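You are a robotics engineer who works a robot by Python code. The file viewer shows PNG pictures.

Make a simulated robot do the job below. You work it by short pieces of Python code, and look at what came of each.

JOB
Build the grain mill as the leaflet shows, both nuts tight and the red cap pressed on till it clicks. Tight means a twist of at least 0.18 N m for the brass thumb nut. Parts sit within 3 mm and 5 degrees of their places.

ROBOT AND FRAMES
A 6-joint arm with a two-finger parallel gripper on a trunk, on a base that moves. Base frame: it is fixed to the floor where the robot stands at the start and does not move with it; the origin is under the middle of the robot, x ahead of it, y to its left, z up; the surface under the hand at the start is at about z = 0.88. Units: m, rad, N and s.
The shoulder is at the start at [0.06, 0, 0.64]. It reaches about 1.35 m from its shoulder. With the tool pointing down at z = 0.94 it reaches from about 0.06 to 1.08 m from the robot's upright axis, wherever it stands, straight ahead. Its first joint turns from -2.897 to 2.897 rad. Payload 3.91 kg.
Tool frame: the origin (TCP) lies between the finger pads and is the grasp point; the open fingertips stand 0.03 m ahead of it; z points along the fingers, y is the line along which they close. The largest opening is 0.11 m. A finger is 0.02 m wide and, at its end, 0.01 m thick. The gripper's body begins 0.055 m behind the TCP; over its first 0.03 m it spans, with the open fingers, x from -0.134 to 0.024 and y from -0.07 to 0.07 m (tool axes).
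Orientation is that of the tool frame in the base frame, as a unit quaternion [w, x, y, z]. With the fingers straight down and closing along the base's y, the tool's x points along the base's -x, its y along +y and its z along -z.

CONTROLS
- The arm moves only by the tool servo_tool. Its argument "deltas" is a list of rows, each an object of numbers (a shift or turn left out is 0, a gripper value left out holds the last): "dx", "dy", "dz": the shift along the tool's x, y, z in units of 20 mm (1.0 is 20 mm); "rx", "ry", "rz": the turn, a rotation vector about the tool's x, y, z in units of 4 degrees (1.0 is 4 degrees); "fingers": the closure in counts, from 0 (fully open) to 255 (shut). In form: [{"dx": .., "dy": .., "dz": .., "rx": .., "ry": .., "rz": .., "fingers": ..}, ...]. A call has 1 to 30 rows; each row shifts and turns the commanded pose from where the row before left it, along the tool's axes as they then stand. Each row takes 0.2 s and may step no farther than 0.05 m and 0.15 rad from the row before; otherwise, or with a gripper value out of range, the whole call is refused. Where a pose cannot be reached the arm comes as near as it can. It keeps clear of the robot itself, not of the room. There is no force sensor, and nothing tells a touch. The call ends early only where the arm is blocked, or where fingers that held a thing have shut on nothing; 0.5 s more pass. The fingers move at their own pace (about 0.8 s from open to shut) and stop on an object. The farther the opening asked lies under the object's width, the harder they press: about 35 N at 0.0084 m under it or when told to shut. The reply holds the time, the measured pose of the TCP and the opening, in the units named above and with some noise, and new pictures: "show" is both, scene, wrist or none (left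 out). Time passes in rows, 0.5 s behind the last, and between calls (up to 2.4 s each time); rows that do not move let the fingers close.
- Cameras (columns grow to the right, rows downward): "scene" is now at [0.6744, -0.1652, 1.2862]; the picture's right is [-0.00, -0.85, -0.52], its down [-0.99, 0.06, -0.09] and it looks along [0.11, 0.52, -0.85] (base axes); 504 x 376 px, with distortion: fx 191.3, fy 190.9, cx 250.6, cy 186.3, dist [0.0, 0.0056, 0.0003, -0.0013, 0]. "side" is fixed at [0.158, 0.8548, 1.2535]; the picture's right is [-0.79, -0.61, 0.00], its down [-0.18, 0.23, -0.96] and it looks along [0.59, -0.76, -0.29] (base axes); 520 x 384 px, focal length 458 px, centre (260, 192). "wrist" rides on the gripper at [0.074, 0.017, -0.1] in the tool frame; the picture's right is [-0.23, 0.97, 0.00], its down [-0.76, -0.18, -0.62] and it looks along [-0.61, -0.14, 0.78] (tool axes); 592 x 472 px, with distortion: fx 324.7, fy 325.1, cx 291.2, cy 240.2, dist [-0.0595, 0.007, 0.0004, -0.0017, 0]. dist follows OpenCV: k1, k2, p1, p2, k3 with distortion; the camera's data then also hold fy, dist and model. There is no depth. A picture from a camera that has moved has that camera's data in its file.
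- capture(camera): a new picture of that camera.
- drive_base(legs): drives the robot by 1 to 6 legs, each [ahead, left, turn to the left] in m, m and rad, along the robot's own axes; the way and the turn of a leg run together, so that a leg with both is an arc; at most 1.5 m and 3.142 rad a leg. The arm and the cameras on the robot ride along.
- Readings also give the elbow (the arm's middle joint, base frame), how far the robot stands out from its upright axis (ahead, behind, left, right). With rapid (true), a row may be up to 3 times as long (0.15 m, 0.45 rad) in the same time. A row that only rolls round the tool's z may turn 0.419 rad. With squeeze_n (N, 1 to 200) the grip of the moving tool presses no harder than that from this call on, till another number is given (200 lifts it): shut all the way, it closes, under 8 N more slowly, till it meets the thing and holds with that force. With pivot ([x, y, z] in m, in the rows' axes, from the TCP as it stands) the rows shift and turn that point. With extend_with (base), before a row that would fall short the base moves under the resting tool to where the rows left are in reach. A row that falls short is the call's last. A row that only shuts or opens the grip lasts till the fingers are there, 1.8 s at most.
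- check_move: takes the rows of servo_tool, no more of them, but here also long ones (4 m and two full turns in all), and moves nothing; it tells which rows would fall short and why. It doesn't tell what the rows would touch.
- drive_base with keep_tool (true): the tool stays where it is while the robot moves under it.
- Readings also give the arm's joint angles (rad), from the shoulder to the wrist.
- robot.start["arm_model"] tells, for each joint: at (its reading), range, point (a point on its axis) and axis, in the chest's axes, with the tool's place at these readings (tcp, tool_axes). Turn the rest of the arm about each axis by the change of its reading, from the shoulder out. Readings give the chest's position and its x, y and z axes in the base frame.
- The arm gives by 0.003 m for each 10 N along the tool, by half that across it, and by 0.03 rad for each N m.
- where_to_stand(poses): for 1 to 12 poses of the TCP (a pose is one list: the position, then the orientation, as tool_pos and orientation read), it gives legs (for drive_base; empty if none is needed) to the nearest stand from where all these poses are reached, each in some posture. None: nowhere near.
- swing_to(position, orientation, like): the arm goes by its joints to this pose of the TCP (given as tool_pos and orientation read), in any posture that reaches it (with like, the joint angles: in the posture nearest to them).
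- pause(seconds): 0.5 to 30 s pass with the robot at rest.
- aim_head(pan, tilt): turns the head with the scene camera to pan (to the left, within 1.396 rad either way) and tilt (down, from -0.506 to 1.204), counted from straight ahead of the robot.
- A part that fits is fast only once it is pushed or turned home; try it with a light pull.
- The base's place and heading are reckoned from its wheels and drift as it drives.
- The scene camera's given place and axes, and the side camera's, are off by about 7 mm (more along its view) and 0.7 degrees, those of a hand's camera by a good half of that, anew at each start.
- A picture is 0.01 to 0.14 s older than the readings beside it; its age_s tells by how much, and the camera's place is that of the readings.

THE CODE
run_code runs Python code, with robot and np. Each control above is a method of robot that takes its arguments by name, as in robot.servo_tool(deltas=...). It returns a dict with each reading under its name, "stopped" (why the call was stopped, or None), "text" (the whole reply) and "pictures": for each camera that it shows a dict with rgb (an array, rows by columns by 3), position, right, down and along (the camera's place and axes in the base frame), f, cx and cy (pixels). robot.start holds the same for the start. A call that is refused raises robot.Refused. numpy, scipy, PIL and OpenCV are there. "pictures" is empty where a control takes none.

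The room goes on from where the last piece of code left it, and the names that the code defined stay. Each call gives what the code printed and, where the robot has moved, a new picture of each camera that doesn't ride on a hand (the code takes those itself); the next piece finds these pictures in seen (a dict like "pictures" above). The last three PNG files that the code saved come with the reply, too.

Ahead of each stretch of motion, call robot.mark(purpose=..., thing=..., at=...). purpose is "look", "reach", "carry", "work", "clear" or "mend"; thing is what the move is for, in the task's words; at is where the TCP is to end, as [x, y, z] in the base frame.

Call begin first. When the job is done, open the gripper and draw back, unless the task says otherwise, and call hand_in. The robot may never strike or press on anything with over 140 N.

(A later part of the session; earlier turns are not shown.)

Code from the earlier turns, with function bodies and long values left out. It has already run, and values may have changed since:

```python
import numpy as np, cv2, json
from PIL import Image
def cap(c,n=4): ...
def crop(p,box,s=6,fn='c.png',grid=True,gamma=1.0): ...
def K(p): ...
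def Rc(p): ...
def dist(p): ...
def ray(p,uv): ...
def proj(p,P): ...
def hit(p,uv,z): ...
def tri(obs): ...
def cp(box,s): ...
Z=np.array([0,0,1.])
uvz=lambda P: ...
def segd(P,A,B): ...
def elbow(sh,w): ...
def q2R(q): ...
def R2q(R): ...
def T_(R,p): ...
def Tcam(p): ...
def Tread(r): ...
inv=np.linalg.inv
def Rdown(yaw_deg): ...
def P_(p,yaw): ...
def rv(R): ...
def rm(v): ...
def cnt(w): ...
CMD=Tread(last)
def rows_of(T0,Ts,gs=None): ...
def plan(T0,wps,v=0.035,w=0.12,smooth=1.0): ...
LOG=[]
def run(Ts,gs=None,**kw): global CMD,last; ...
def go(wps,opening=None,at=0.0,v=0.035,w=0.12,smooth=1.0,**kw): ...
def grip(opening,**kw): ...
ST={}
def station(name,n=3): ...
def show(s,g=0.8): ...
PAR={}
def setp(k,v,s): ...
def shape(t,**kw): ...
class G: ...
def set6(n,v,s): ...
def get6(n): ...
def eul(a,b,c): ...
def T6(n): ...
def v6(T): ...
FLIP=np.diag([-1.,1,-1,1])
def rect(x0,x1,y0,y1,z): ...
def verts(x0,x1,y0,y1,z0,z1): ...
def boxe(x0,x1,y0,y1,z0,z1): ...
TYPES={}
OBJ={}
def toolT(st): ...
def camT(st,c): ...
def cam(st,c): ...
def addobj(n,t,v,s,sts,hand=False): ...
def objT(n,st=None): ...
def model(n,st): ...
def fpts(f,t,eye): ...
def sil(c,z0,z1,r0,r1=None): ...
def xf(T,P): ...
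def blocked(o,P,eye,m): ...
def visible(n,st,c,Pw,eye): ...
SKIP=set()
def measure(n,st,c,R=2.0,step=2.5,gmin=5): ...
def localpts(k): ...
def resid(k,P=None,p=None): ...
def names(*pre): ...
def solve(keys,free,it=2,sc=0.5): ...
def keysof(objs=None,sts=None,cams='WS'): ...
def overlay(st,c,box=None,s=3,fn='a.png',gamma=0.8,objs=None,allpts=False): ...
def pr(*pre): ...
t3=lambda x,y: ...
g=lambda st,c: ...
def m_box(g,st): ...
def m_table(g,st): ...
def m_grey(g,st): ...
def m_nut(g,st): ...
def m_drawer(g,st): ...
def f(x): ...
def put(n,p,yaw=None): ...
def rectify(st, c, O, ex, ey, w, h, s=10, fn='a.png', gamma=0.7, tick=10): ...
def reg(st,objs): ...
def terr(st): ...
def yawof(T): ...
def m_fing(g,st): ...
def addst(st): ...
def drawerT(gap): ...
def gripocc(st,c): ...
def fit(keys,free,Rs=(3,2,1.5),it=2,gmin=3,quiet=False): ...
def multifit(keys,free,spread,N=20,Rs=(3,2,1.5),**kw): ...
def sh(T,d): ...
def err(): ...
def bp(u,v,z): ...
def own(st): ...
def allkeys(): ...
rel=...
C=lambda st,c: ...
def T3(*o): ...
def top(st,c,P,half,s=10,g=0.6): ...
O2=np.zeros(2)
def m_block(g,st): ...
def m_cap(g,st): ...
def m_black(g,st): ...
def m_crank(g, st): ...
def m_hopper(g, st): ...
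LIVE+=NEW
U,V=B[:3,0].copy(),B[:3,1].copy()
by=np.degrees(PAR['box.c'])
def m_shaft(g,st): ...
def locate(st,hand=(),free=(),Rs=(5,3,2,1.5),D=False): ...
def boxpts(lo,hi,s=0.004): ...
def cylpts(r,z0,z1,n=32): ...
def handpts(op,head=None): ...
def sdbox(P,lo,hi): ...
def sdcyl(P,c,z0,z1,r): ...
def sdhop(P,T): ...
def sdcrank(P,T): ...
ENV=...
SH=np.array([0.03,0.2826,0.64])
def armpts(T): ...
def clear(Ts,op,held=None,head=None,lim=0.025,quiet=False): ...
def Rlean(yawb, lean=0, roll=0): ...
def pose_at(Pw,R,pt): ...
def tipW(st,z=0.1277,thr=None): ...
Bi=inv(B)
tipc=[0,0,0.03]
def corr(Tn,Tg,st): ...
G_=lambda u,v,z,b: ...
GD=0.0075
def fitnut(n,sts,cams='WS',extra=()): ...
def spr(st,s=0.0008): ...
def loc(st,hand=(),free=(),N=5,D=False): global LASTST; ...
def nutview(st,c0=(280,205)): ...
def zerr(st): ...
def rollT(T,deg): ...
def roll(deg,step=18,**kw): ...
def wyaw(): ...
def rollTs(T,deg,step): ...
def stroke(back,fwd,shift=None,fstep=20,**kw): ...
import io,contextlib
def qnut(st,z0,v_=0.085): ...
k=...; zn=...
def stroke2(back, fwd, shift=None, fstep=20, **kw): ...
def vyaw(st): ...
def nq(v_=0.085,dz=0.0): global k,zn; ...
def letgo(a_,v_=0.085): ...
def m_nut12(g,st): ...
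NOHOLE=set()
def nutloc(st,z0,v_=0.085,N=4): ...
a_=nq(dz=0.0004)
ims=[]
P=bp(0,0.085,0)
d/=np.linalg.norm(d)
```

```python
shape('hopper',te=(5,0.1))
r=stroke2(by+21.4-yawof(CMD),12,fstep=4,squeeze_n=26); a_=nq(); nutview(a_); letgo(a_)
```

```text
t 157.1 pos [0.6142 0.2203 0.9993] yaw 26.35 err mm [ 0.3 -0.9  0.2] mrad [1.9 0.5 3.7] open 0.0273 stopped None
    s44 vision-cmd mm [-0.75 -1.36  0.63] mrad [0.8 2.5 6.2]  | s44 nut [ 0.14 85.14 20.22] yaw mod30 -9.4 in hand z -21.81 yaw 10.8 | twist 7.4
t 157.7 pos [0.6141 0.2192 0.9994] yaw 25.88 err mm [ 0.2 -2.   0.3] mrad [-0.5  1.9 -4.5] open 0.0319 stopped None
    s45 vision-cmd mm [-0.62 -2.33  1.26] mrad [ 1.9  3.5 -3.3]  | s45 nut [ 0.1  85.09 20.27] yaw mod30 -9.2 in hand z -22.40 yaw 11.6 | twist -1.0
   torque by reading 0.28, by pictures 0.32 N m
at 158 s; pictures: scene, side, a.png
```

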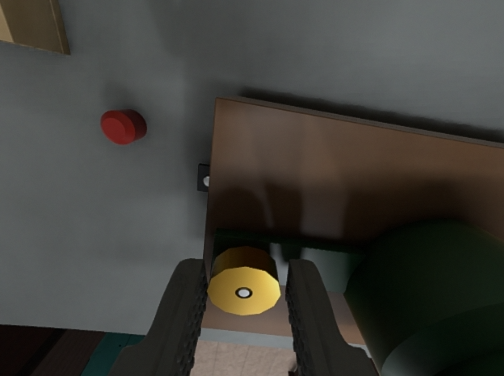

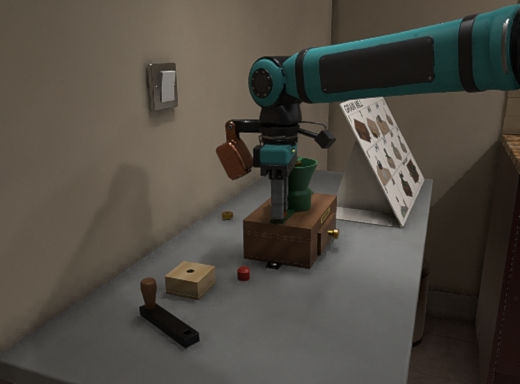

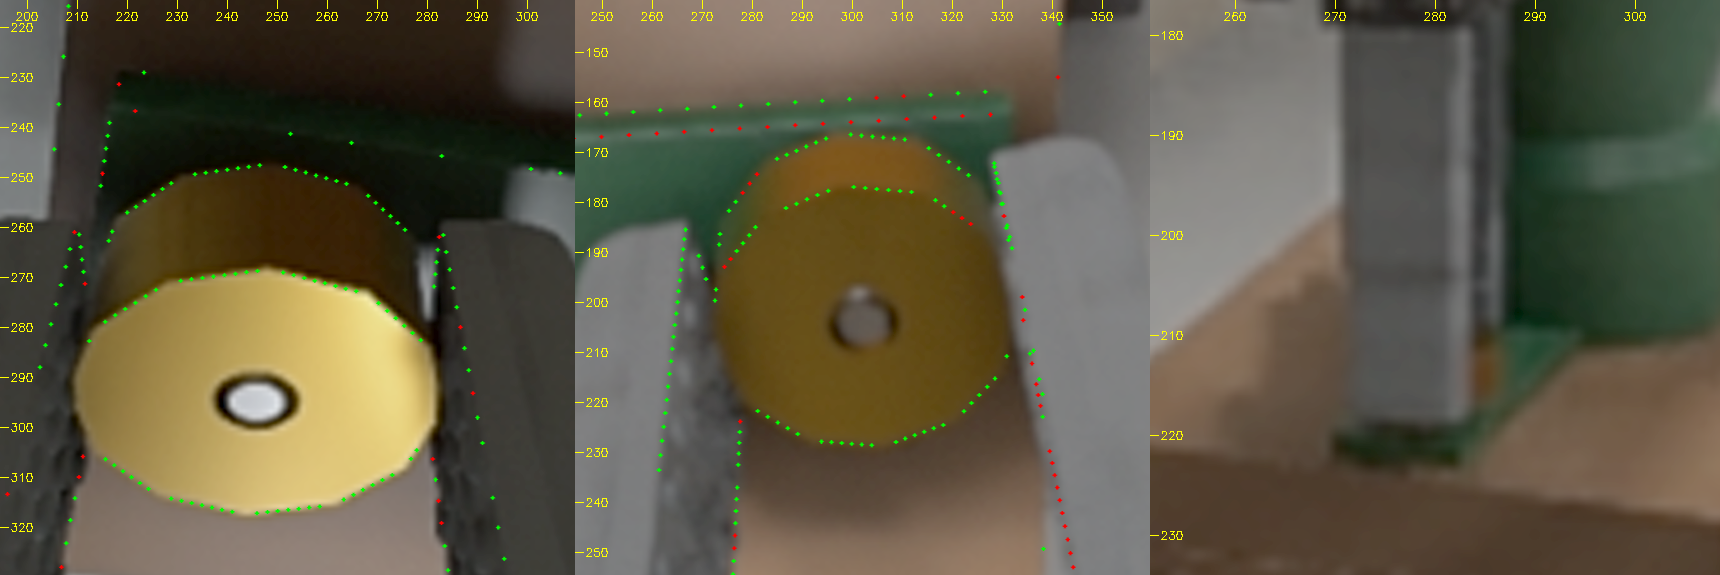

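```python
def armpts(T):
    w=xf(T,[0,0,-0.205]); e=elbow(SH,w)
    if e is None: return None
    f=(w-e)/np.linalg.norm(w-e); up=Z-f*(f@Z); up/=np.linalg.norm(up); e2=e+0.046*up; f=(w-e2)/np.linalg.norm(w-e2); ax=np.cross(f,T[:3,2]); ax/=np.linalg.norm(ax); o=np.cross(ax,f)
    return dict(fore=(w+np.linspace(0.04,0.5,60)[:,None]*-f,0.048),wrist=(cylpts(0.039,-0.045,0.045)@np.array([f,o,ax])+w,0),upper=(SH+np.linspace(0,1,60)[:,None]*(e-SH),0.065))
ENV['nutL']=lambda P:sdcyl(P,np.array([0,0.085]),0,0.0203,0.014)
addobj('nutL','nut12',get6('n_s45'),[0.0003]*3+[0,0,0.02],[]); LIVE.append('nutL')
n2=T6('nut2')[:3,3]; print(xf(Bi,n2))
Tp=pose_at(n2-GD*Z,Rlean(90,0,-1.5),tipc); print(xf(Bi,xf(Tp,[0,0,-0.2])))
wp=[pose_at(bp(0.001,0.086,0.034),Rlean(9.4),tipc),pose_at(bp(0.035,0.095,0.045),Rlean(28),tipc),pose_at(bp(0.115,0.045,0.035),Rlean(72),tipc),pose_at(bp(0.165,-0.045,-0.005),Rlean(90,0,-1.5),tipc),sh(Tp,0.035*Z-0.004*U)]
res=clear(plan(CMD,wp+[Tp],v=[0.015,0.035,0.035,0.035,0.025,0.02]),0.037)
```

```text
[ 0.1866 -0.0806 -0.0629]
[ 0.1806 -0.0806  0.1596]
fing-nutL 3.6@0; fing-nut2 3.9@18; fing-hopper 4.3@0; fing-table 6.5@19; body-wall 7.6@19; body-hopper 9.4@0; wrist-wall 11.7@19; fing-studs 14.6@0; fing-box 15.4@0; fore-shaft 21.5@19; body-shaft 21.9@0; fing-black 24.2@0 of 20
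at 158 s; pictures: none, as the robot has not moved
```

```python
robot.mark(purpose='reach',thing='second brass thumb nut',at=Tp[:3,3].tolist())
go(wp,opening=0.038,at=0.45,v=[0.015,0.035,0.035,0.035,0.025])
s=loc('s46',N=5); OBJ['nut2']['sts'].discard('s46'); addobj('nut2p','nut12',get6('nut2'),[0.001]*3+[0,0,0.3],['s46']); fitnut('nut2p',['s46']); rel(T6('nut2p'))
overlay('s46','S',fn='a.png',gamma=0.7); overlay('s46','W',fn='b.png'); crop(s['D'],(170,50,300,235),6,'c.png',gamma=0.6);
```

```text
t 162.5 pos [0.8351 0.1114 0.9527] yaw 106.42 err mm [ 0.3 -2.1  0.3] mrad [ 0.6 -0.9 -5.5] open 0.038 stopped None
s46 W->S [0.0139 0.0652 0.1412] [ 0.0361 -1.5524  2.4651]
scores [242.2 241.3 232.  223.7 197.9]
n 396 med|r| 0.232 score 240.5
s46 vision-cmd mm [-0.34 -2.66  0.73] mrad [ 1.4 -0.7 -3.8] | read-cmd [ 0.3 -2.1  0.3]
n 180 med|r| 0.122 score 115.3
rel mm [186.6  -80.57 -62.79] deg [ 0.    0.   -0.18]
at 162 s; pictures: scene, side, a.png, b.png, c.png
```

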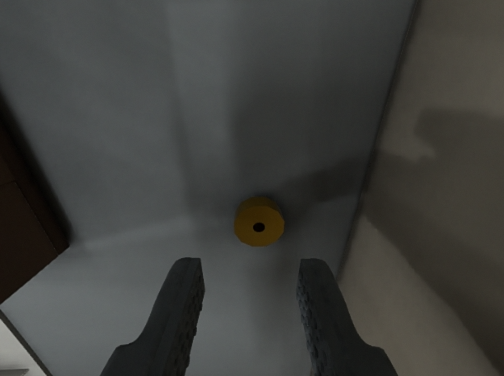

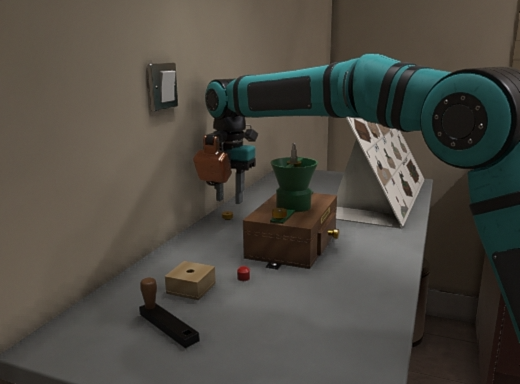

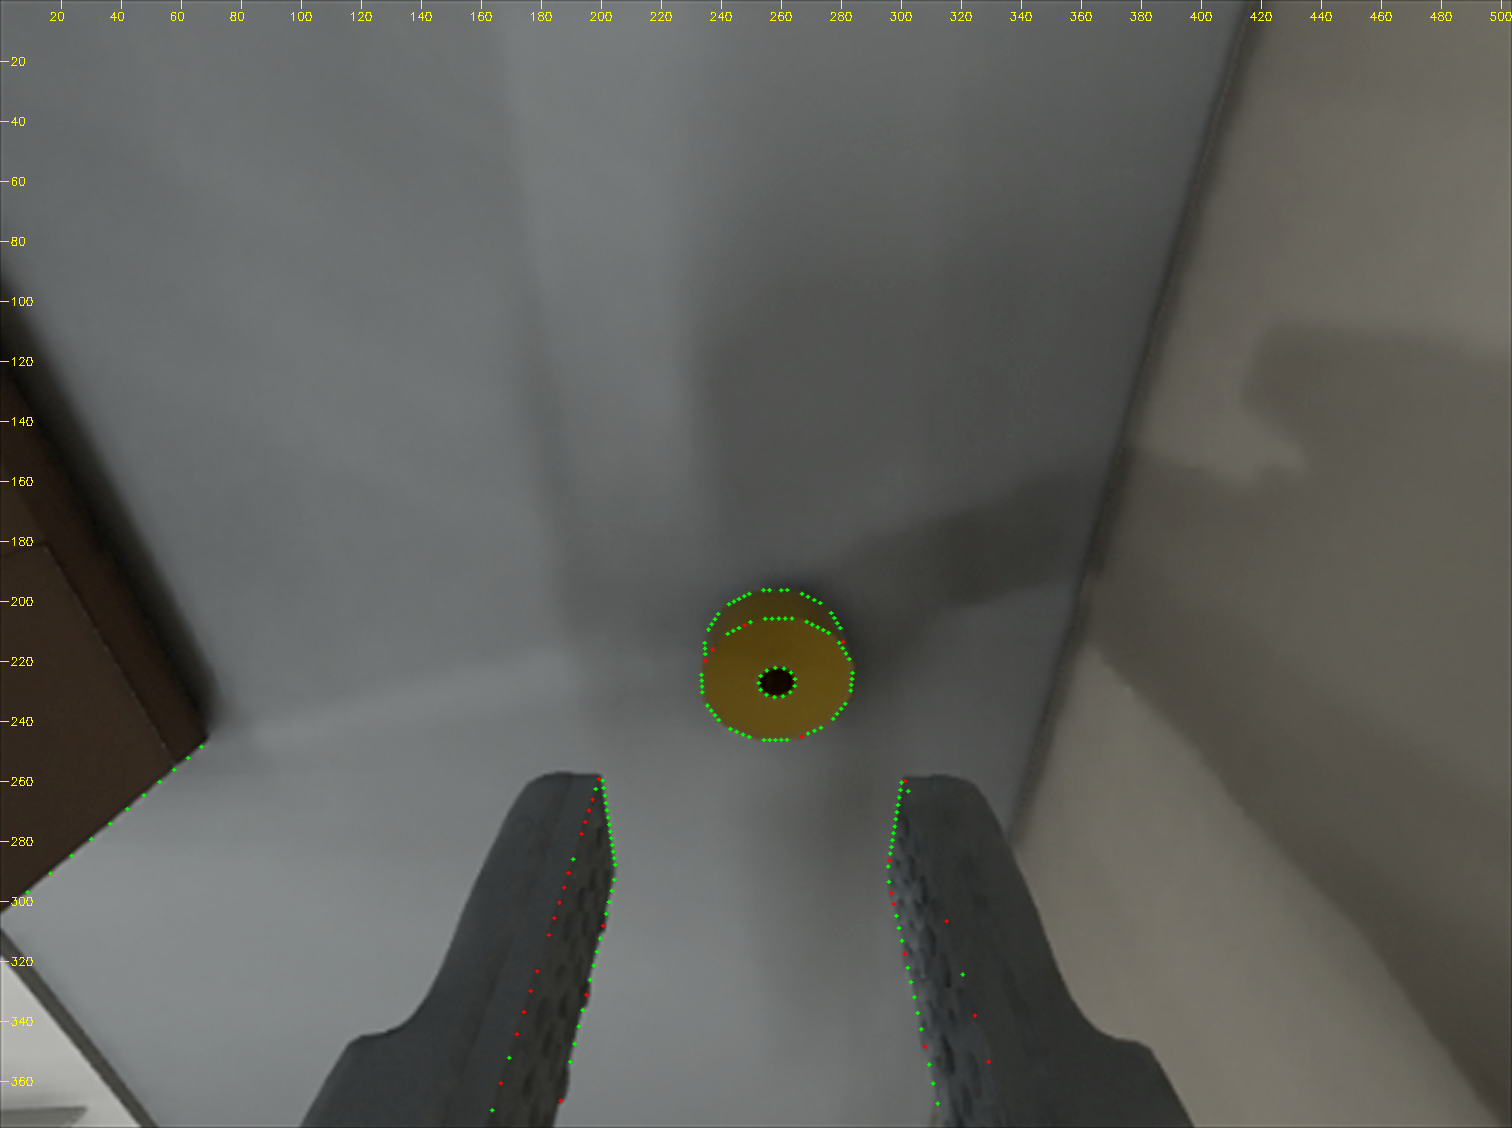

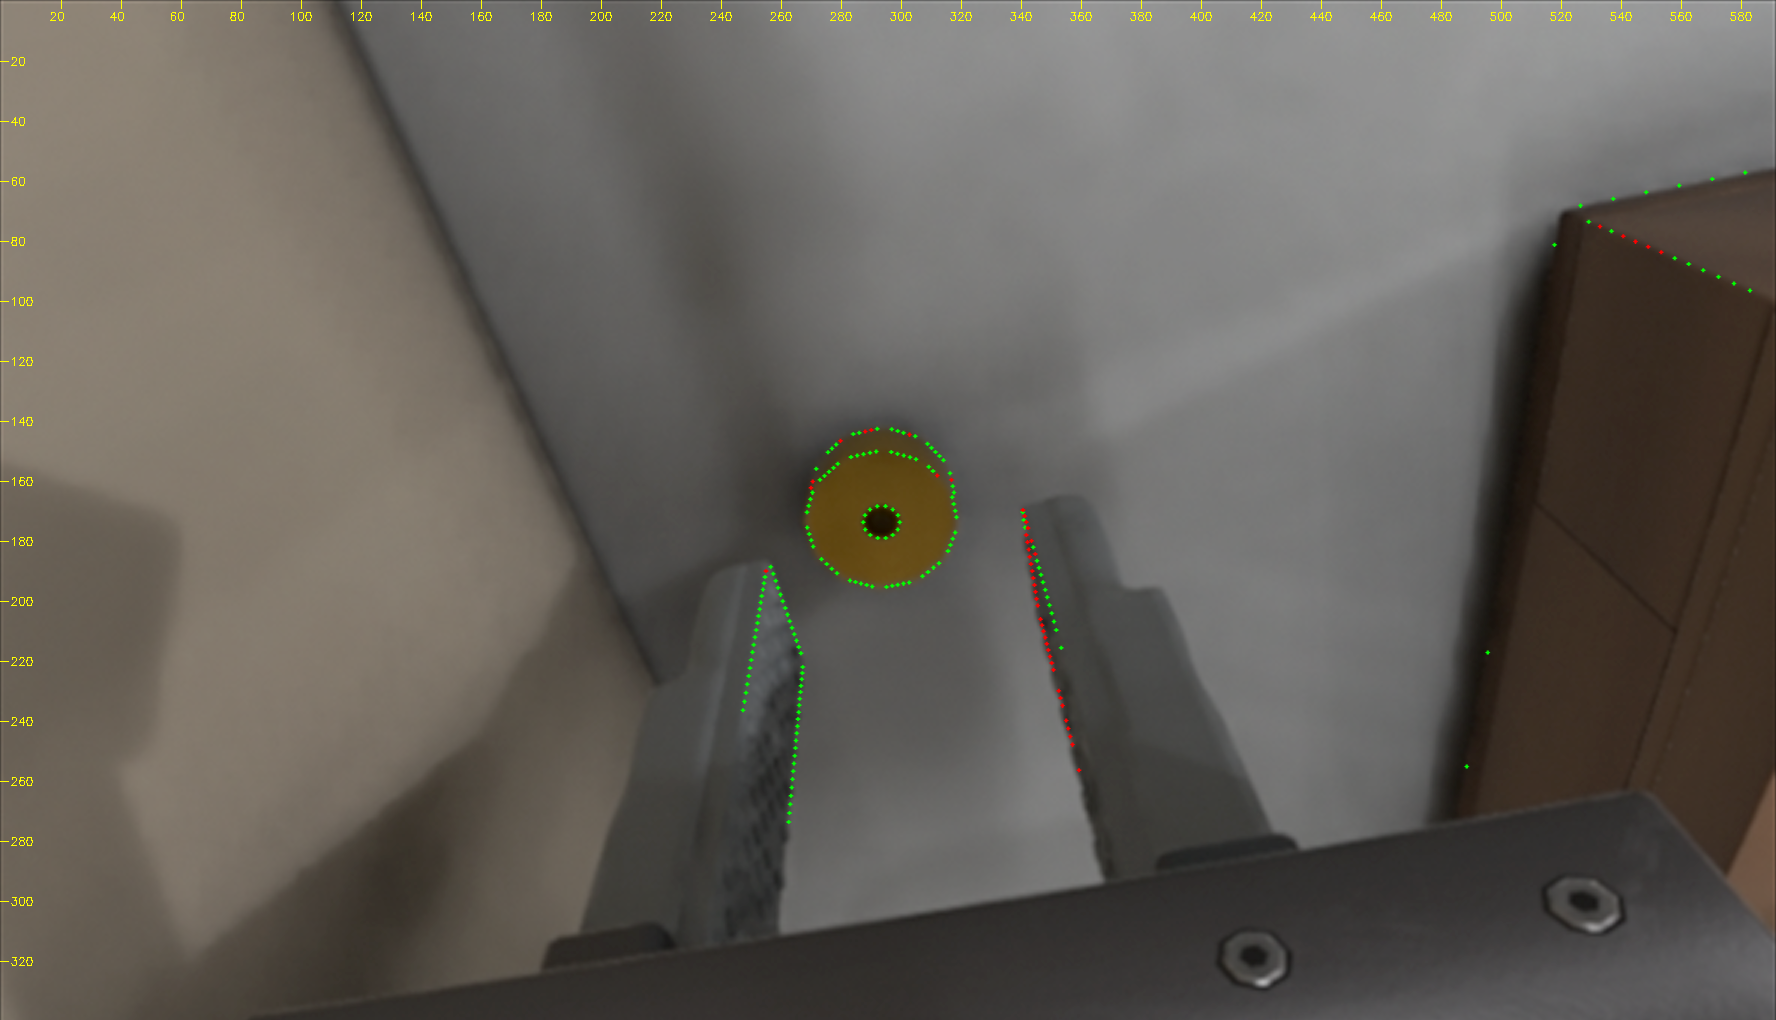

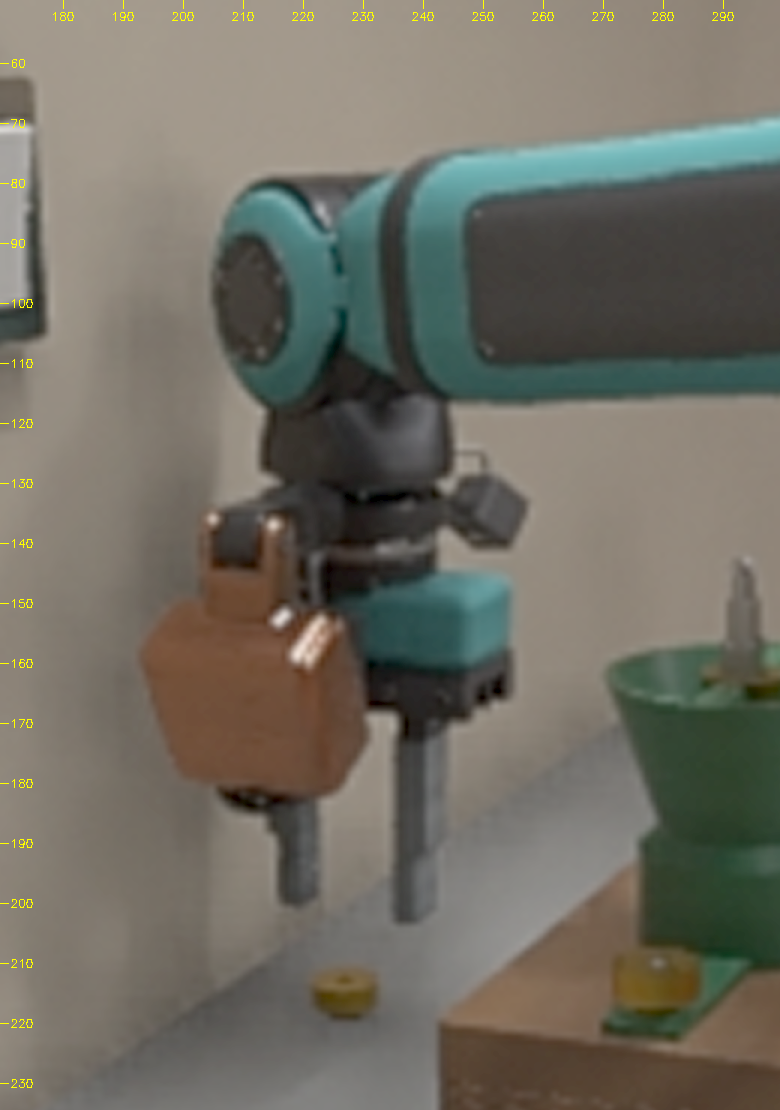

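```python
import inspect
k=47
off=toolT('s46')[:3,3]-ST['s46']['cmd'][:3,3]
Tp=sh(pose_at(T6('nut2p')[:3,3]-GD*Z,Rlean(90,0,-1.5),tipc),-off)
print(rel(CMD),rel(Tp))
path=plan(CMD,[sh(Tp,0.018*Z),Tp],0.02)
clear([sh(T,off) for T in path],0.038)
# carry
Th=pose_at(bp(0,-0.085,0.040-GD),Rlean(12),tipc)
Tup=sh(Tp,off+0.06*Z-0.005*U)
w2=pose_at(bp(0.14,-0.09,0.02),Rlean(85),tipc)
w3=pose_at(bp(0.085,-0.10,0.045),Rlean(35),tipc)
w4=pose_at(bp(0.035,-0.093,0.045),Rlean(12),tipc)
held=cylpts(0.0145,0.03-GD,0.03-GD+0.015) if False else None
path=plan(sh(Tp,off),[Tup,w2,w3,w4,Th],0.035)
e=ENV.pop('nut2')
clear(path,0.027)
ENV['nut2']=e
print(len(path))
```

```text
rel mm [181.81 -80.61  -5.36] deg [-178.5    0.   -90. ]
rel mm [186.91 -78.12 -41.03] deg [-178.5    0.   -90. ]
None None
fing-nut2 4.9@3; fing-table 6.6@3; body-wall 7.6@3; wrist-wall 11.7@3; fore-shaft 21.5@3 of 4
(r, z0, z1, n=32)
body-wall 8.4@0; fing-hopper 9.0@16; wrist-wall 12.5@0; fing-table 16.3@0; fing-studs 16.4@16; body-shaft 21.9@16 of 17
17
at 162 s; pictures: none, as the robot has not moved
```

```python
robot.mark(purpose="reach",thing="second brass thumb nut",at=Tp[:3,3].tolist())
go([sh(Tp,0.018*Z),Tp],v=0.02)
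grip(0.0,squeeze_n=18)
print([n for n in OBJ] if 'OBJ' in globals() else None)
```

```text
t 163.6 pos [0.838  0.114  0.9165] yaw 106.42 err mm [-0.9 -3.3 -0.2] mrad [ 0.6 -0.9 -5.5] open 0.038 stopped None
t 164.7 pos [0.838  0.1142 0.9162] yaw 106.42 err mm [-0.9 -3.1 -0.5] mrad [-5.  -1.7 -5.6] open 0.027 stopped None
['fing', 'box', 'table', 'grey', 'nut1', 'drawer', 'drawerH', 'drawer2', 'greyH', 'block', 'cap', 'black', 'nut2', 'shaft', 'crank', 'hopper', 'grey2', 'shaftH', 'shaft2', 'blackH', 'black2', 'hopperH', 'hopperH2', 'hopper2', 'nut1p', 'nutH', 'nutH2', 'n_s29', 'n_s30', 'n_s31', 'n_s32', 'n_s33', 'n_s34', 'n_s35', 'n_s36', 'n_s37', 'n_s38', 'n_s39', 'n_s40', 'n_s41', 'n_s42', 'n_s43', 'n_s44', 'n_s45', 'nutL', 'nut2p']
at 165 s; pictures: scene, side
```

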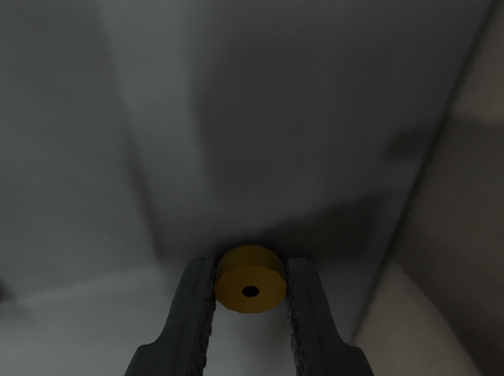

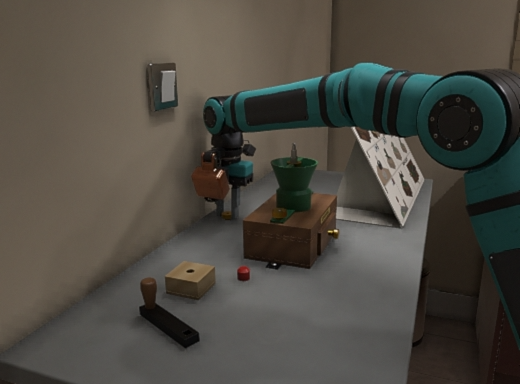

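```python
del ENV['nut2']; LIVE.remove('nut2')
held=cylpts(0.0145,0.03-GD,0.03-GD+0.015)
offm=np.array([-0.001,-0.0016,0.0005])
Th=pose_at(bp(0,-0.085,0.041-GD),Rlean(10),tipc)
Tup=sh(CMD,0.06*Z-0.005*U)
w2=pose_at(bp(0.14,-0.09,0.025),Rlean(85),tipc)
w3=pose_at(bp(0.085,-0.10,0.047),Rlean(35),tipc)
w4=pose_at(bp(0.030,-0.091,0.045),Rlean(10),tipc)
wps=[Tup,w2,w3,w4,sh(Th,-offm)]
path=plan(CMD,wps,[0.035,0.035,0.035,0.035,0.02])
res=clear([sh(T,offm) for T in path],0.027,held=held)
if min(d for d,i in res.values())>0.004:
    robot.mark(purpose="carry",thing="second brass thumb nut",at=pose_at(bp(0,-0.085,0.0243-GD),Rlean(10),tipc)[:3,3].tolist())
    go(wps,v=[0.035,0.035,0.035,0.035,0.02])
    print(OBJ['nutH'],OBJ['nutH2']); pr('nutH2') if 0 else print({k_:PAR[k_] for k_ in names('nutH2')})
```

```text
held-table 8.8@0; body-wall 8.8@0; fing-hopper 9.3@17; held-studs 10.3@16; wrist-wall 12.9@0; fing-table 16.0@0; fing-studs 17.1@17; held-hopper 22.0@17; body-shaft 22.7@17 of 18
t 168.7 pos [0.6632 0.0564 1.0221] yaw 26.71 err mm [ 0.3 -2.1  1.4] mrad [ 4.8 -3.  -0.5] open 0.027 stopped None
{'t': 'nut12', 'sts': {'s24', 's25', 's27', 's26'}, 'hand': True} {'t': 'nut12', 'sts': {'s28'}, 'hand': True}
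{'nutH2.x': np.float64(0.00017605473545930024), 'nutH2.y': np.float64(4.3346220484677026e-05), 'nutH2.z': np.float64(-0.02337421593394773), 'nutH2.a': np.float64(-0.0005783454187800024), 'nutH2.b': np.float64(-0.004857967970642205), 'nutH2.c': np.float64(-0.11075055597694818)}
at 169 s; pictures: scene, side
```

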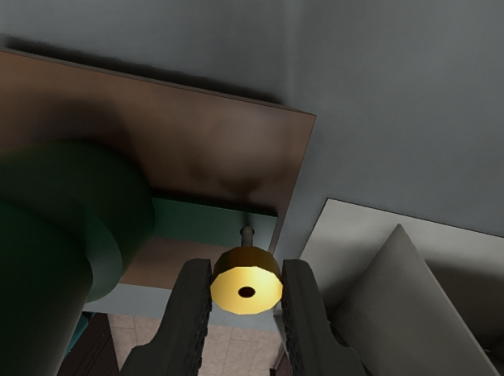

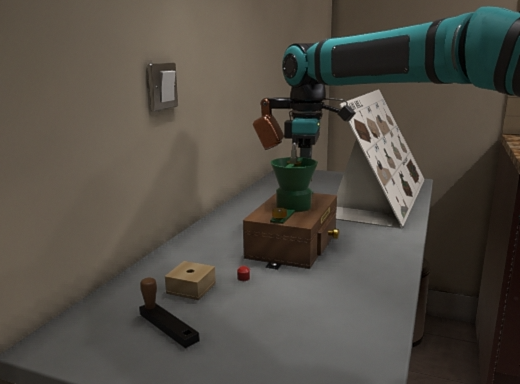

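```python
st='s47'
s=loc(st)
addobj('nutHb','nut12',[0,0,-0.0225,0,0,0.0],[0.002,0.001,0.002,0.03,0.03,0.2],[st],hand=True)
fitnut('nutHb',[st])
print({k_:round(float(PAR[k_]),5) for k_ in names('nutHb')})
rel(objT('nutHb',st))
a=overlay(st,'S',(0,0,504,376),2,'a.png',0.7); b=overlay(st,'W',(0,0,592,472),2,'b.png',0.6)
Image.fromarray(np.hstack([overlay(st,'S',(195,205,310,320),6,None,0.7),overlay(st,'W',(245,130,360,245),6,None,0.6)])).save('c.png')
k=48
```

```text
s47 W->S [0.0151 0.0662 0.1396] [ 0.0392 -1.5526  2.4661]
scores [362.9 359.4 352.2 344.5 277.5]
n 616 med|r| 0.263 score 366.1
s47 vision-cmd mm [-0.68 -1.93  1.93] mrad [ 3.9 -0.6  0.2] | read-cmd [ 0.3 -2.1  1.4]
n 187 med|r| 0.082 score 169.9
{'nutHb.x': -7e-05, 'nutHb.y': -0.00012, 'nutHb.z': -0.02291, 'nutHb.a': 0.02288, 'nutHb.b': 0.00071, 'nutHb.c': 0.00307}
rel mm [  0.21 -85.45  42.02] deg [ 1.5  -0.09 10.18]
at 169 s; pictures: a.png, b.png, c.png
```

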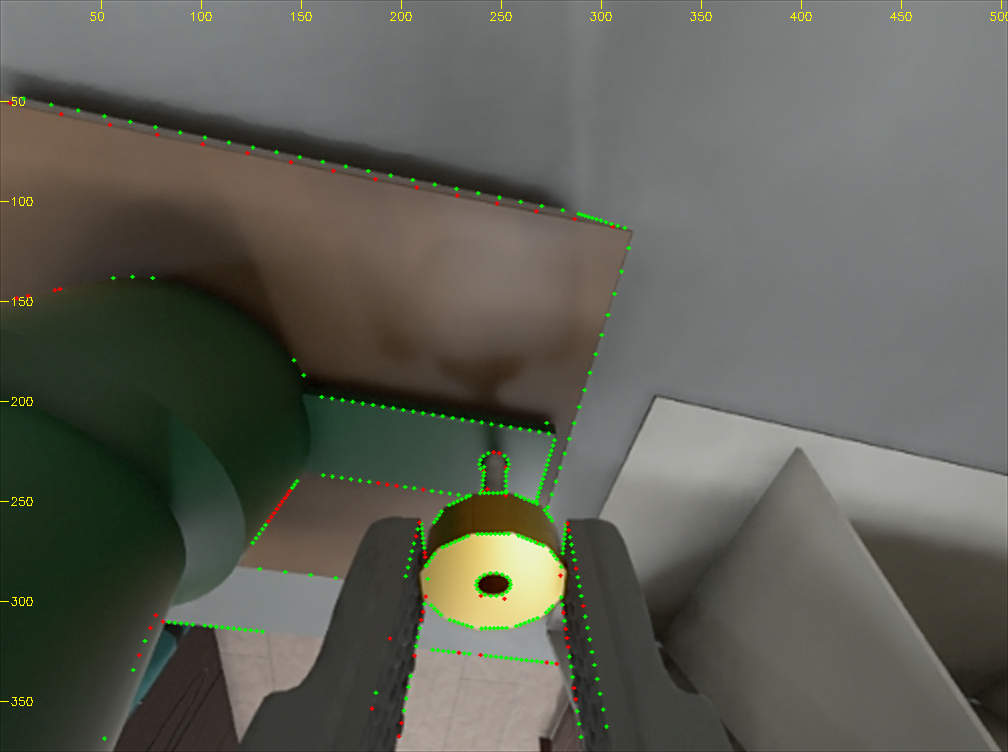

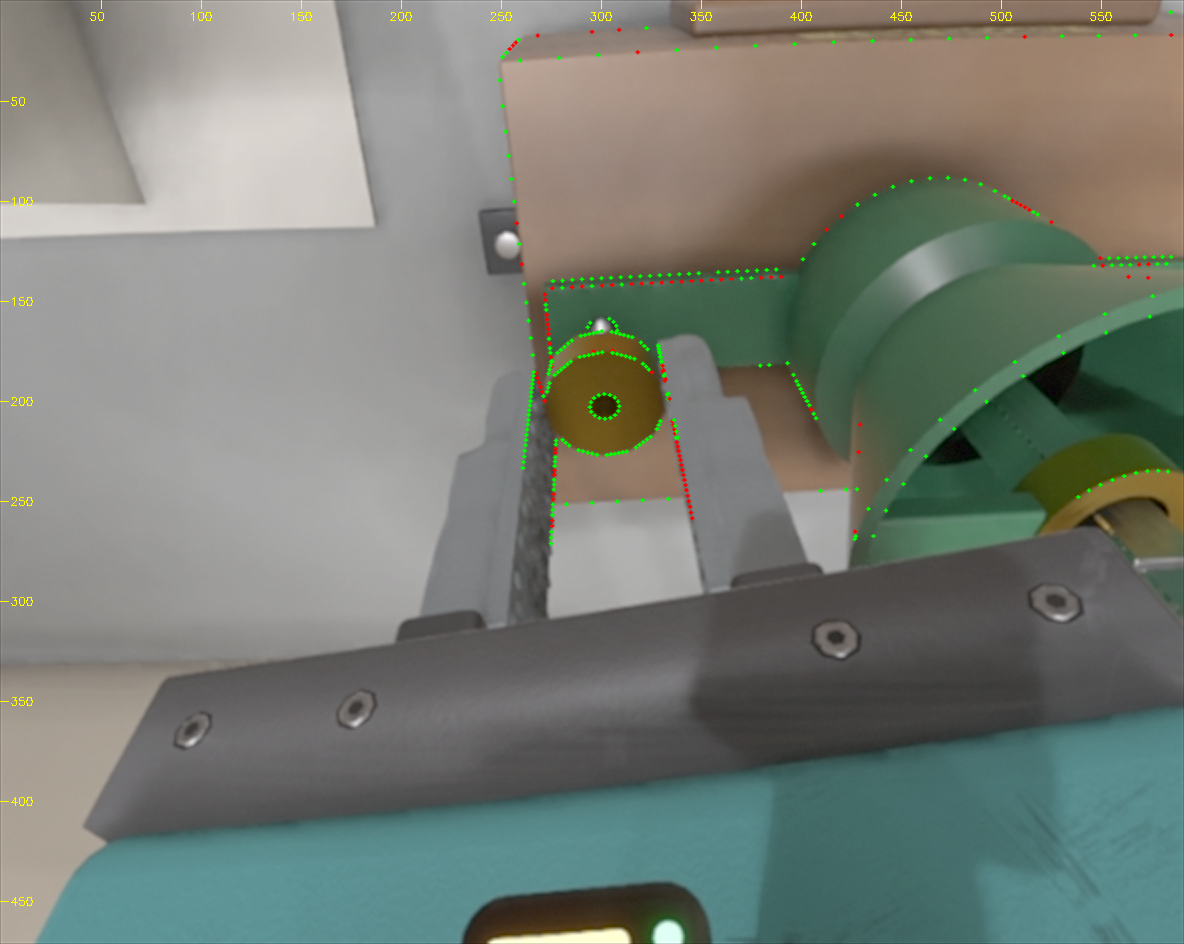

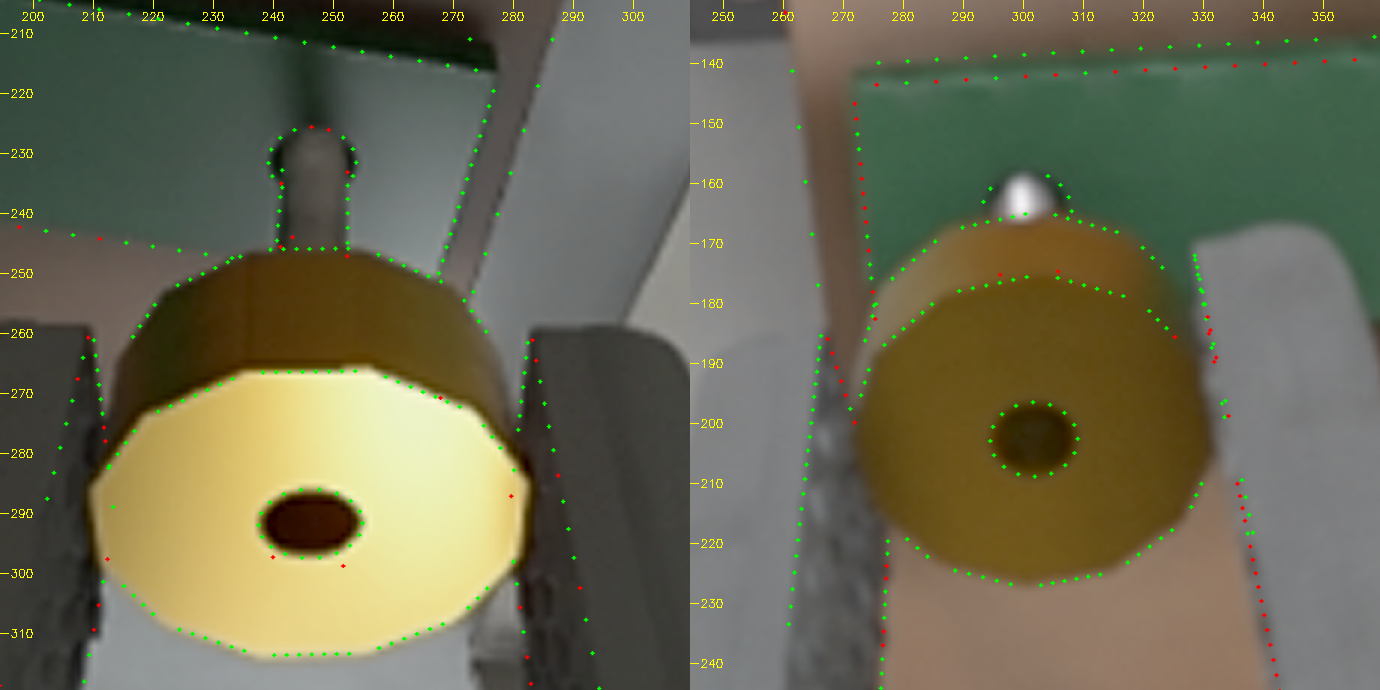

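```python
Ta=sh(CMD,-0.009*Z); Tb=sh(CMD,-0.0195*Z+0.0004*V-0.0001*U)
offr=toolT('s47')[:3,3]-ST['s47']['cmd'][:3,3]
res=clear([sh(rollT(Tb,a_),offr+0.0018*Z) for a_ in range(0,106,5)],0.027)
go([Ta,Tb],v=0.005)
st='s48'; s=loc(st)
addobj('nutHb2','nut12',[0,0,-0.0225,0.01,0,0.0],[0.002,0.001,0.002,0.03,0.03,0.2],[st],hand=True)
fitnut('nutHb2',[st])
print({k_:round(float(PAR[k_]),5) for k_ in names('nutHb2')})
rel(objT('nutHb2',st)); k=49
Image.fromarray(np.hstack([overlay(st,'S',(195,205,310,320),6,None,0.7),overlay(st,'W',(245,130,360,245),6,None,0.6)])).save('c.png')
```

```text
fing-hopper 6.8@7; fing-studs 10.5@20; body-hopper 11.2@0; wcam-shaft 15.2@14; head-hopper 16.9@0; fing-box 17.2@0; body-shaft 18.1@7; head-leaf 21.0@21 of 22
t 170.1 pos [0.6622 0.0562 1.0052] yaw 26.60 err mm [-0.5 -2.7  4. ] mrad [ 3.3 -5.4 -2.4] open 0.027 stopped None
s48 W->S [0.016  0.0654 0.1415] [ 0.0398 -1.5535  2.4641]
scores [293.6 278.4 278.1 265.4 232.4]
n 527 med|r| 0.278 score 295.5
s48 vision-cmd mm [-1.33 -2.07  4.08] mrad [ 2.2 -3.9 -0.9] | read-cmd [-0.5 -2.7  4. ]
n 185 med|r| 0.106 score 145.6
{'nutHb2.x': 0.0003, 'nutHb2.y': -4e-05, 'nutHb2.z': -0.02327, 'nutHb2.a': -0.00103, 'nutHb2.b': 0.00358, 'nutHb2.c': 0.00835}
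rel mm [ -0.15 -84.91  24.31] deg [-0.05 -0.05 10.43]
at 170 s; pictures: scene, side, c.png
```

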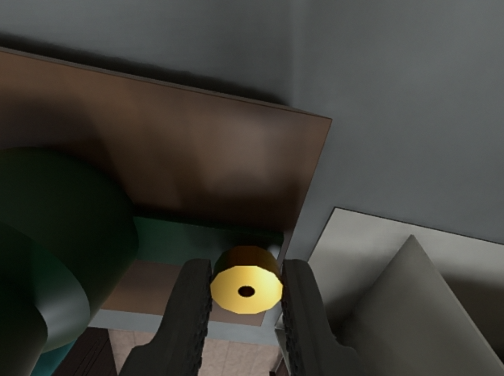

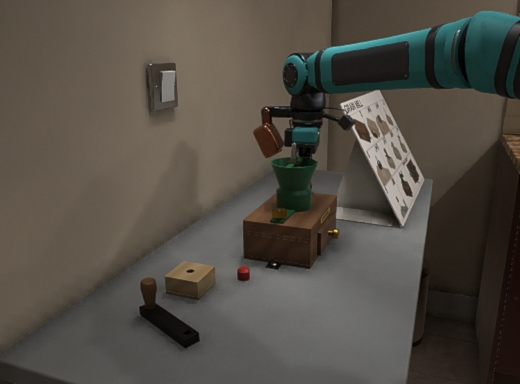

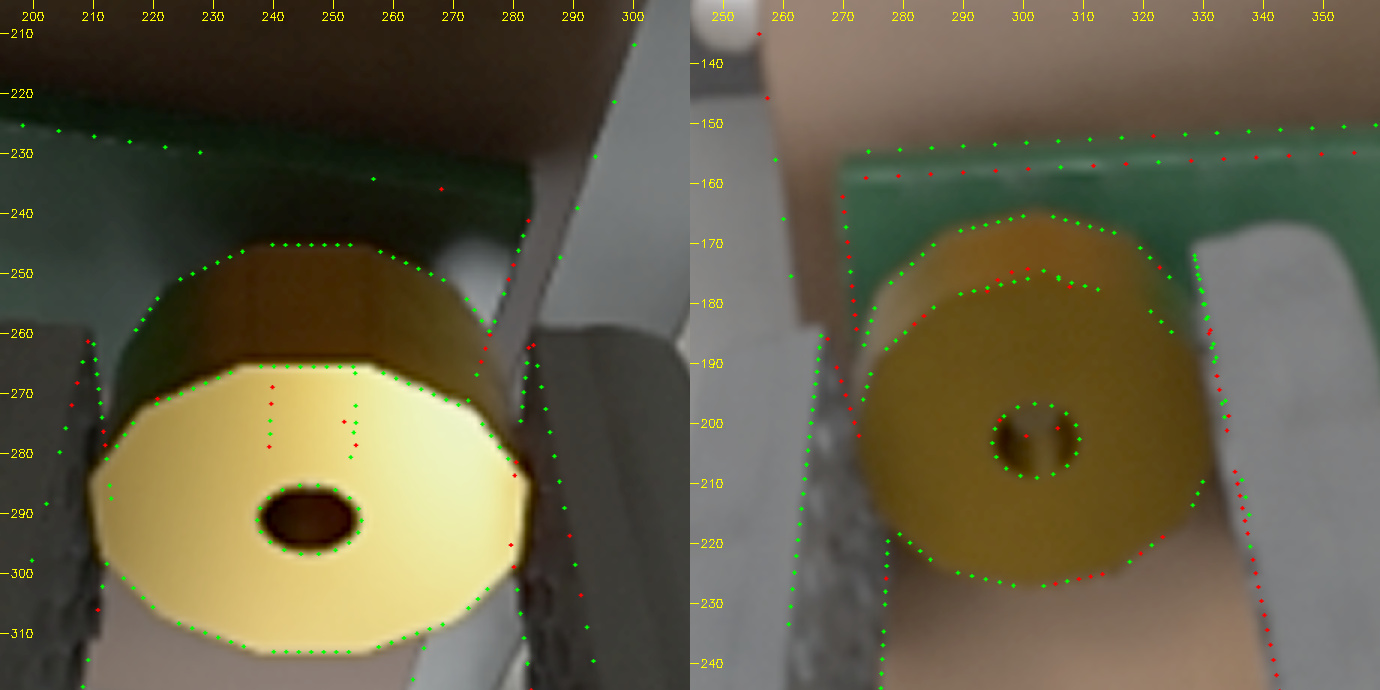

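```python
for yw in (24,21,18,15,12,10,-90,-95,-98,-101,-104,-107,-110):
    print(yw,end=': '); _=clear(pose_at(bp(0,-0.085,0.0135),Rlean(yw),tipc),0.0325)
```

```text
24: head-hopper 3.3@0; fing-hopper 4.3@0; body-hopper 7.5@0; fing-studs 13.3@0; fing-box 13.5@0; body-shaft 18.1@0; fing-black 24.1@0 of 1
21: fing-hopper 4.2@0; head-hopper 5.8@0; body-hopper 7.5@0; fing-studs 13.3@0; fing-box 13.5@0; body-shaft 18.1@0; fing-black 24.0@0 of 1
18: fing-hopper 4.4@0; body-hopper 7.5@0; head-hopper 8.2@0; fing-studs 13.3@0; fing-box 13.5@0; body-shaft 18.3@0; fing-black 24.0@0 of 1
15: fing-hopper 4.7@0; body-hopper 7.5@0; head-hopper 10.4@0; fing-studs 13.3@0; fing-box 13.5@0; body-shaft 18.9@0; fing-black 24.1@0 of 1
12: fing-hopper 5.1@0; body-hopper 7.5@0; head-hopper 13.0@0; fing-studs 13.3@0; fing-box 13.5@0; body-shaft 20.1@0; fing-black 24.4@0 of 1
10: fing-hopper 5.5@0; body-hopper 7.5@0; fing-studs 13.3@0; fing-box 13.5@0; head-hopper 14.9@0; body-shaft 20.8@0; fing-black 24.7@0 of 1
-90: fing-hopper 9.8@0; wcam-shaft 11.5@0; fing-studs 13.3@0; fing-box 13.5@0; body-hopper 16.8@0 of 1
-95: fing-hopper 9.6@0; wcam-shaft 11.5@0; fing-studs 13.3@0; fing-box 13.5@0; body-hopper 16.5@0; head-leaf 22.7@0 of 1
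-98: fing-hopper 9.5@0; wcam-shaft 11.6@0; fing-studs 13.3@0; fing-box 13.5@0; body-hopper 16.0@0; head-leaf 19.6@0 of 1
-101: fing-hopper 9.5@0; wcam-shaft 13.1@0; fing-studs 13.3@0; fing-box 13.5@0; body-hopper 15.4@0; head-leaf 16.2@0 of 1
-104: fing-hopper 9.5@0; head-leaf 11.7@0; fing-studs 13.3@0; fing-box 13.5@0; body-hopper 14.6@0; wcam-shaft 15.7@0 of 1
-107: head-leaf 7.5@0; fing-hopper 9.5@0; fing-studs 13.3@0; fing-box 13.5@0; body-hopper 13.6@0; wcam-shaft 18.8@0 of 1
-110: head-leaf 3.5@0; fing-hopper 9.5@0; body-hopper 12.4@0; fing-studs 13.3@0; fing-box 13.5@0; wcam-shaft 22.3@0 of 1
at 170 s; pictures: none, as the robot has not moved
```

```python
ys=[(round(yawof(c)-by,1),round(1000*xf(Bi,xf(c,np.array(tipc)))[2],1)) for c,r in LOG[-32:]]
print(ys)
robot.mark(purpose="work",thing="second brass thumb nut",at=CMD[:3,3].tolist())
roll(83,step=14)
zn=0.0241; a_=nq(-0.085)
overlay(a_,'S',(0,0,504,376),2,'a.png',0.7); crop(ST[a_]['D'],(250,60,430,220),6,'b.png',gamma=0.7)
```

```text
[(np.float64(89.8), np.float64(72.1)), (np.float64(115.0), np.float64(-35.0)), (np.float64(107.3), np.float64(-70.1)), (np.float64(107.3), np.float64(-70.1)), (np.float64(143.0), np.float64(32.0)), (np.float64(143.0), np.float64(24.0)), (np.float64(143.0), np.float64(18.0)), (np.float64(143.0), np.float64(13.0)), (np.float64(-7.0), np.float64(13.0)), (np.float64(-7.0), np.float64(13.0)), (np.float64(146.0), np.float64(13.0)), (np.float64(146.0), np.float64(13.0)), (np.float64(-4.0), np.float64(13.0)), (np.float64(-13.0), np.float64(13.0)), (np.float64(-13.0), np.float64(13.0)), (np.float64(-13.0), np.float64(13.0)), (np.float64(-13.0), np.float64(13.0)), (np.float64(-13.0), np.float64(13.0)), (np.float64(-13.0), np.float64(13.0)), (np.float64(-13.0), np.float64(13.0)), (np.float64(-13.0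), np.float64(13.0)), (np.float64(-7.0), np.float64(11.4)), (np.float64(-7.0), np.float64(11.4)), (np.float64(-7.5), np.float64(11.4)), (np.float64(-7.5), np.float64(11.4)), (np.float64(9.4), np.float64(11.4)), (np.float64(9.4), np.float64(11.4)), (np.float64(90.0), np.float64(-35.4)), (np.float64(90.0), np.float64(-71.0)), (np.float64(90.0), np.float64(-71.0)), (np.float64(10.0), np.float64(33.0)), (np.float64(10.0), np.float64(13.5))]
t 172.0 pos [0.6622 0.0563 1.005 ] yaw -56.46 err mm [-0.5 -2.6  3.8] mrad [-1.9 -3.5 -3.5] open 0.027 stopped None
    s49 vision-cmd mm [ 0.06 -3.54  4.87] mrad [-0.7 -5.9 -1. ]  | s49 nut [ -0.02 -85.06  24.12] yaw mod30 -12.8 in hand z -24.25 yaw 0.3 | twist -0.7
at 172 s; pictures: scene, side, a.png, b.png
```

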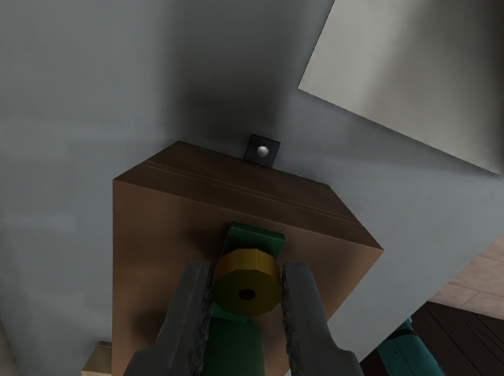

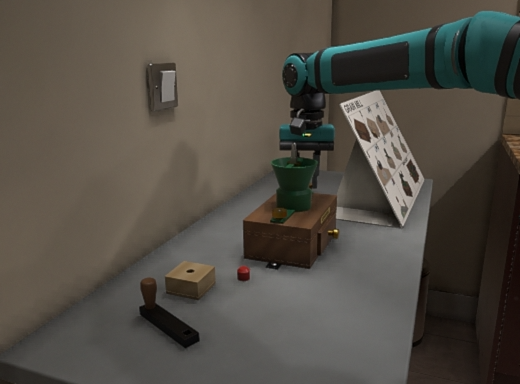

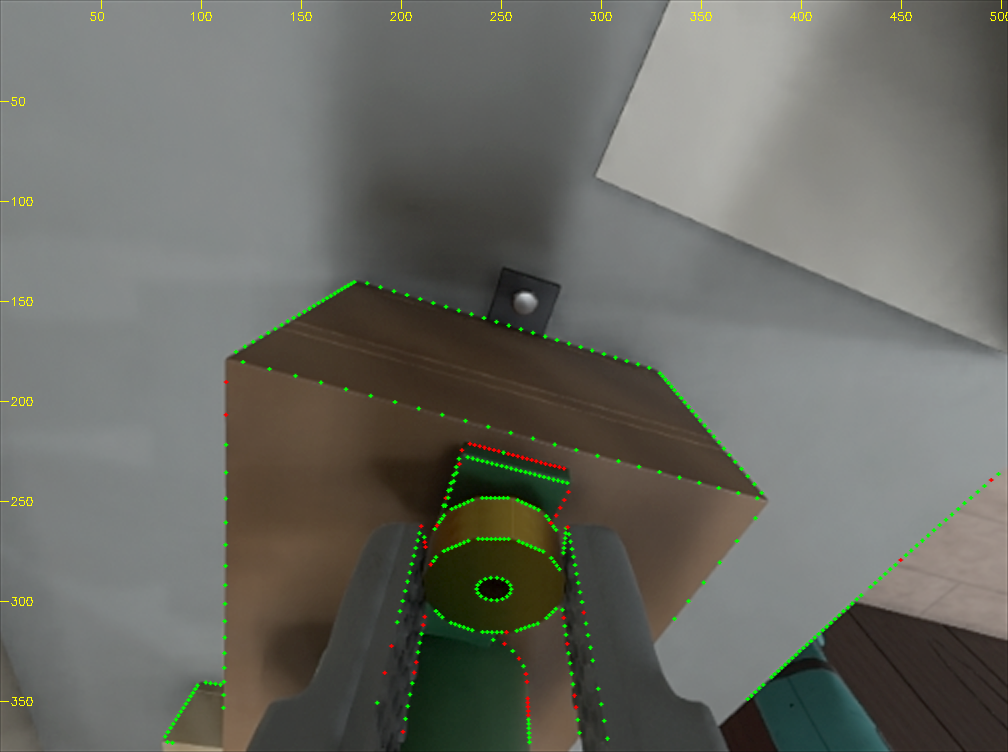

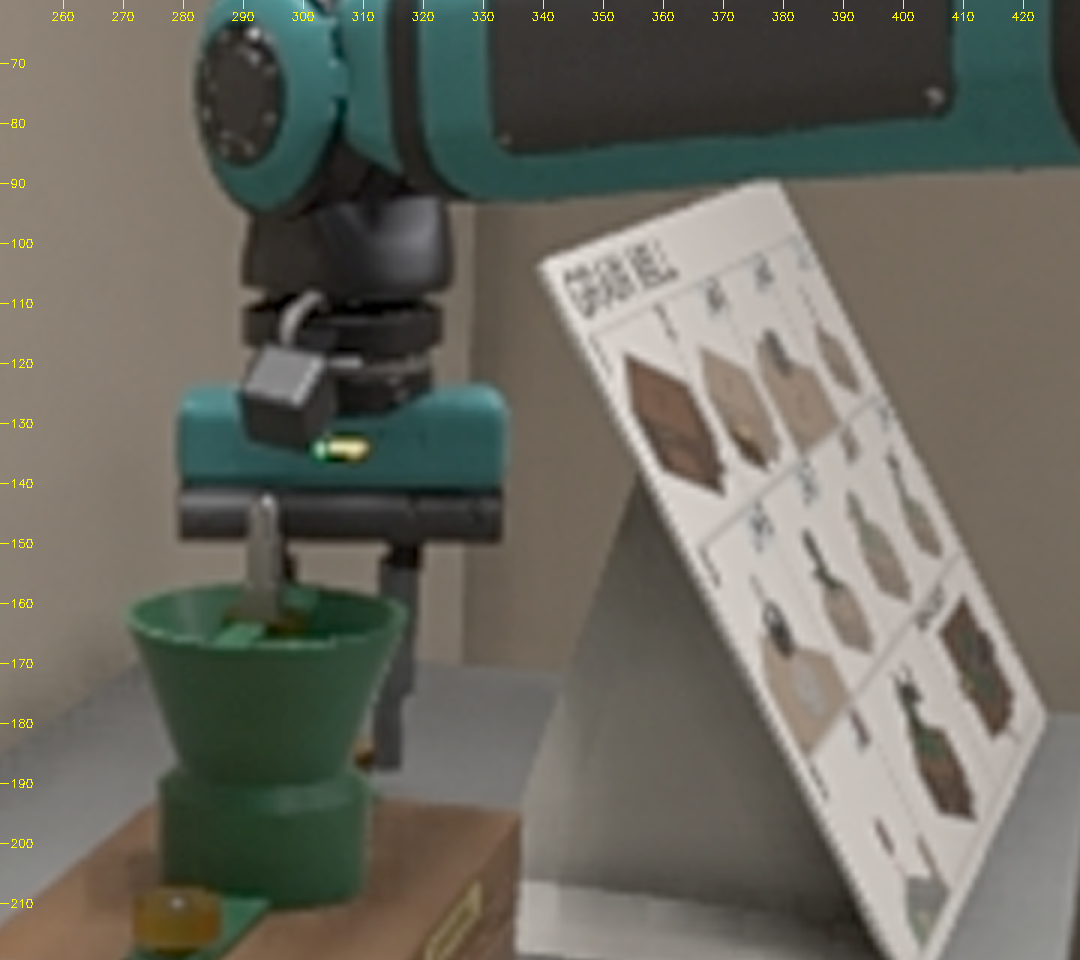

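```python
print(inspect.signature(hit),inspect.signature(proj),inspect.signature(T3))
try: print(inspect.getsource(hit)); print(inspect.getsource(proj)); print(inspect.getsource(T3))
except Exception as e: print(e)
zt_=0.880
for st_,c_,p_ in [('s49','S',(297,87)),('s47','S',(327,198)),('s47','W',(187,111)),('s47','S',(398,223)),('s47','W',(72,101))]:
    print(st_,c_,np.round(1000*xf(Bi,hit(C(st_,c_),p_,zt_+0.002)),1))
for P_ in [(-0.05,-0.163,0.187),(-0.05,-0.160,0.187),(-0.047,-0.163,0.187)]:
    print(P_,proj(C('s49','D'),bp(*P_)))
```

```text
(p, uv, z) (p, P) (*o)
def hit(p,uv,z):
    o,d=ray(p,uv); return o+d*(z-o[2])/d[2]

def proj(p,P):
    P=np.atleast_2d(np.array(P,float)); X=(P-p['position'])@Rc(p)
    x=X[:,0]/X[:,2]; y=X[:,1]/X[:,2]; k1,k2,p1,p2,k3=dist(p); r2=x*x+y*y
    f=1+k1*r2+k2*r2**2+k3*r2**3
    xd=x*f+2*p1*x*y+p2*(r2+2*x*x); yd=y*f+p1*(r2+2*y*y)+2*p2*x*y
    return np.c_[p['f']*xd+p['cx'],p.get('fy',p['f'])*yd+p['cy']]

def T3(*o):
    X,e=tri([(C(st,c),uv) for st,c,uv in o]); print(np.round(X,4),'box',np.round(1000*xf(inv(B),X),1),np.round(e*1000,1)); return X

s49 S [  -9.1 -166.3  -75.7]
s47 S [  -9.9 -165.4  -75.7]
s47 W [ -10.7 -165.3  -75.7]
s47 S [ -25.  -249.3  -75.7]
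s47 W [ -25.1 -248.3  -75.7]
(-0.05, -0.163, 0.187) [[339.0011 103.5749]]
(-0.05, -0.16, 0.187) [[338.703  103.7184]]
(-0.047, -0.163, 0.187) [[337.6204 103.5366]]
at 172 s; pictures: none, as the robot has not moved
```

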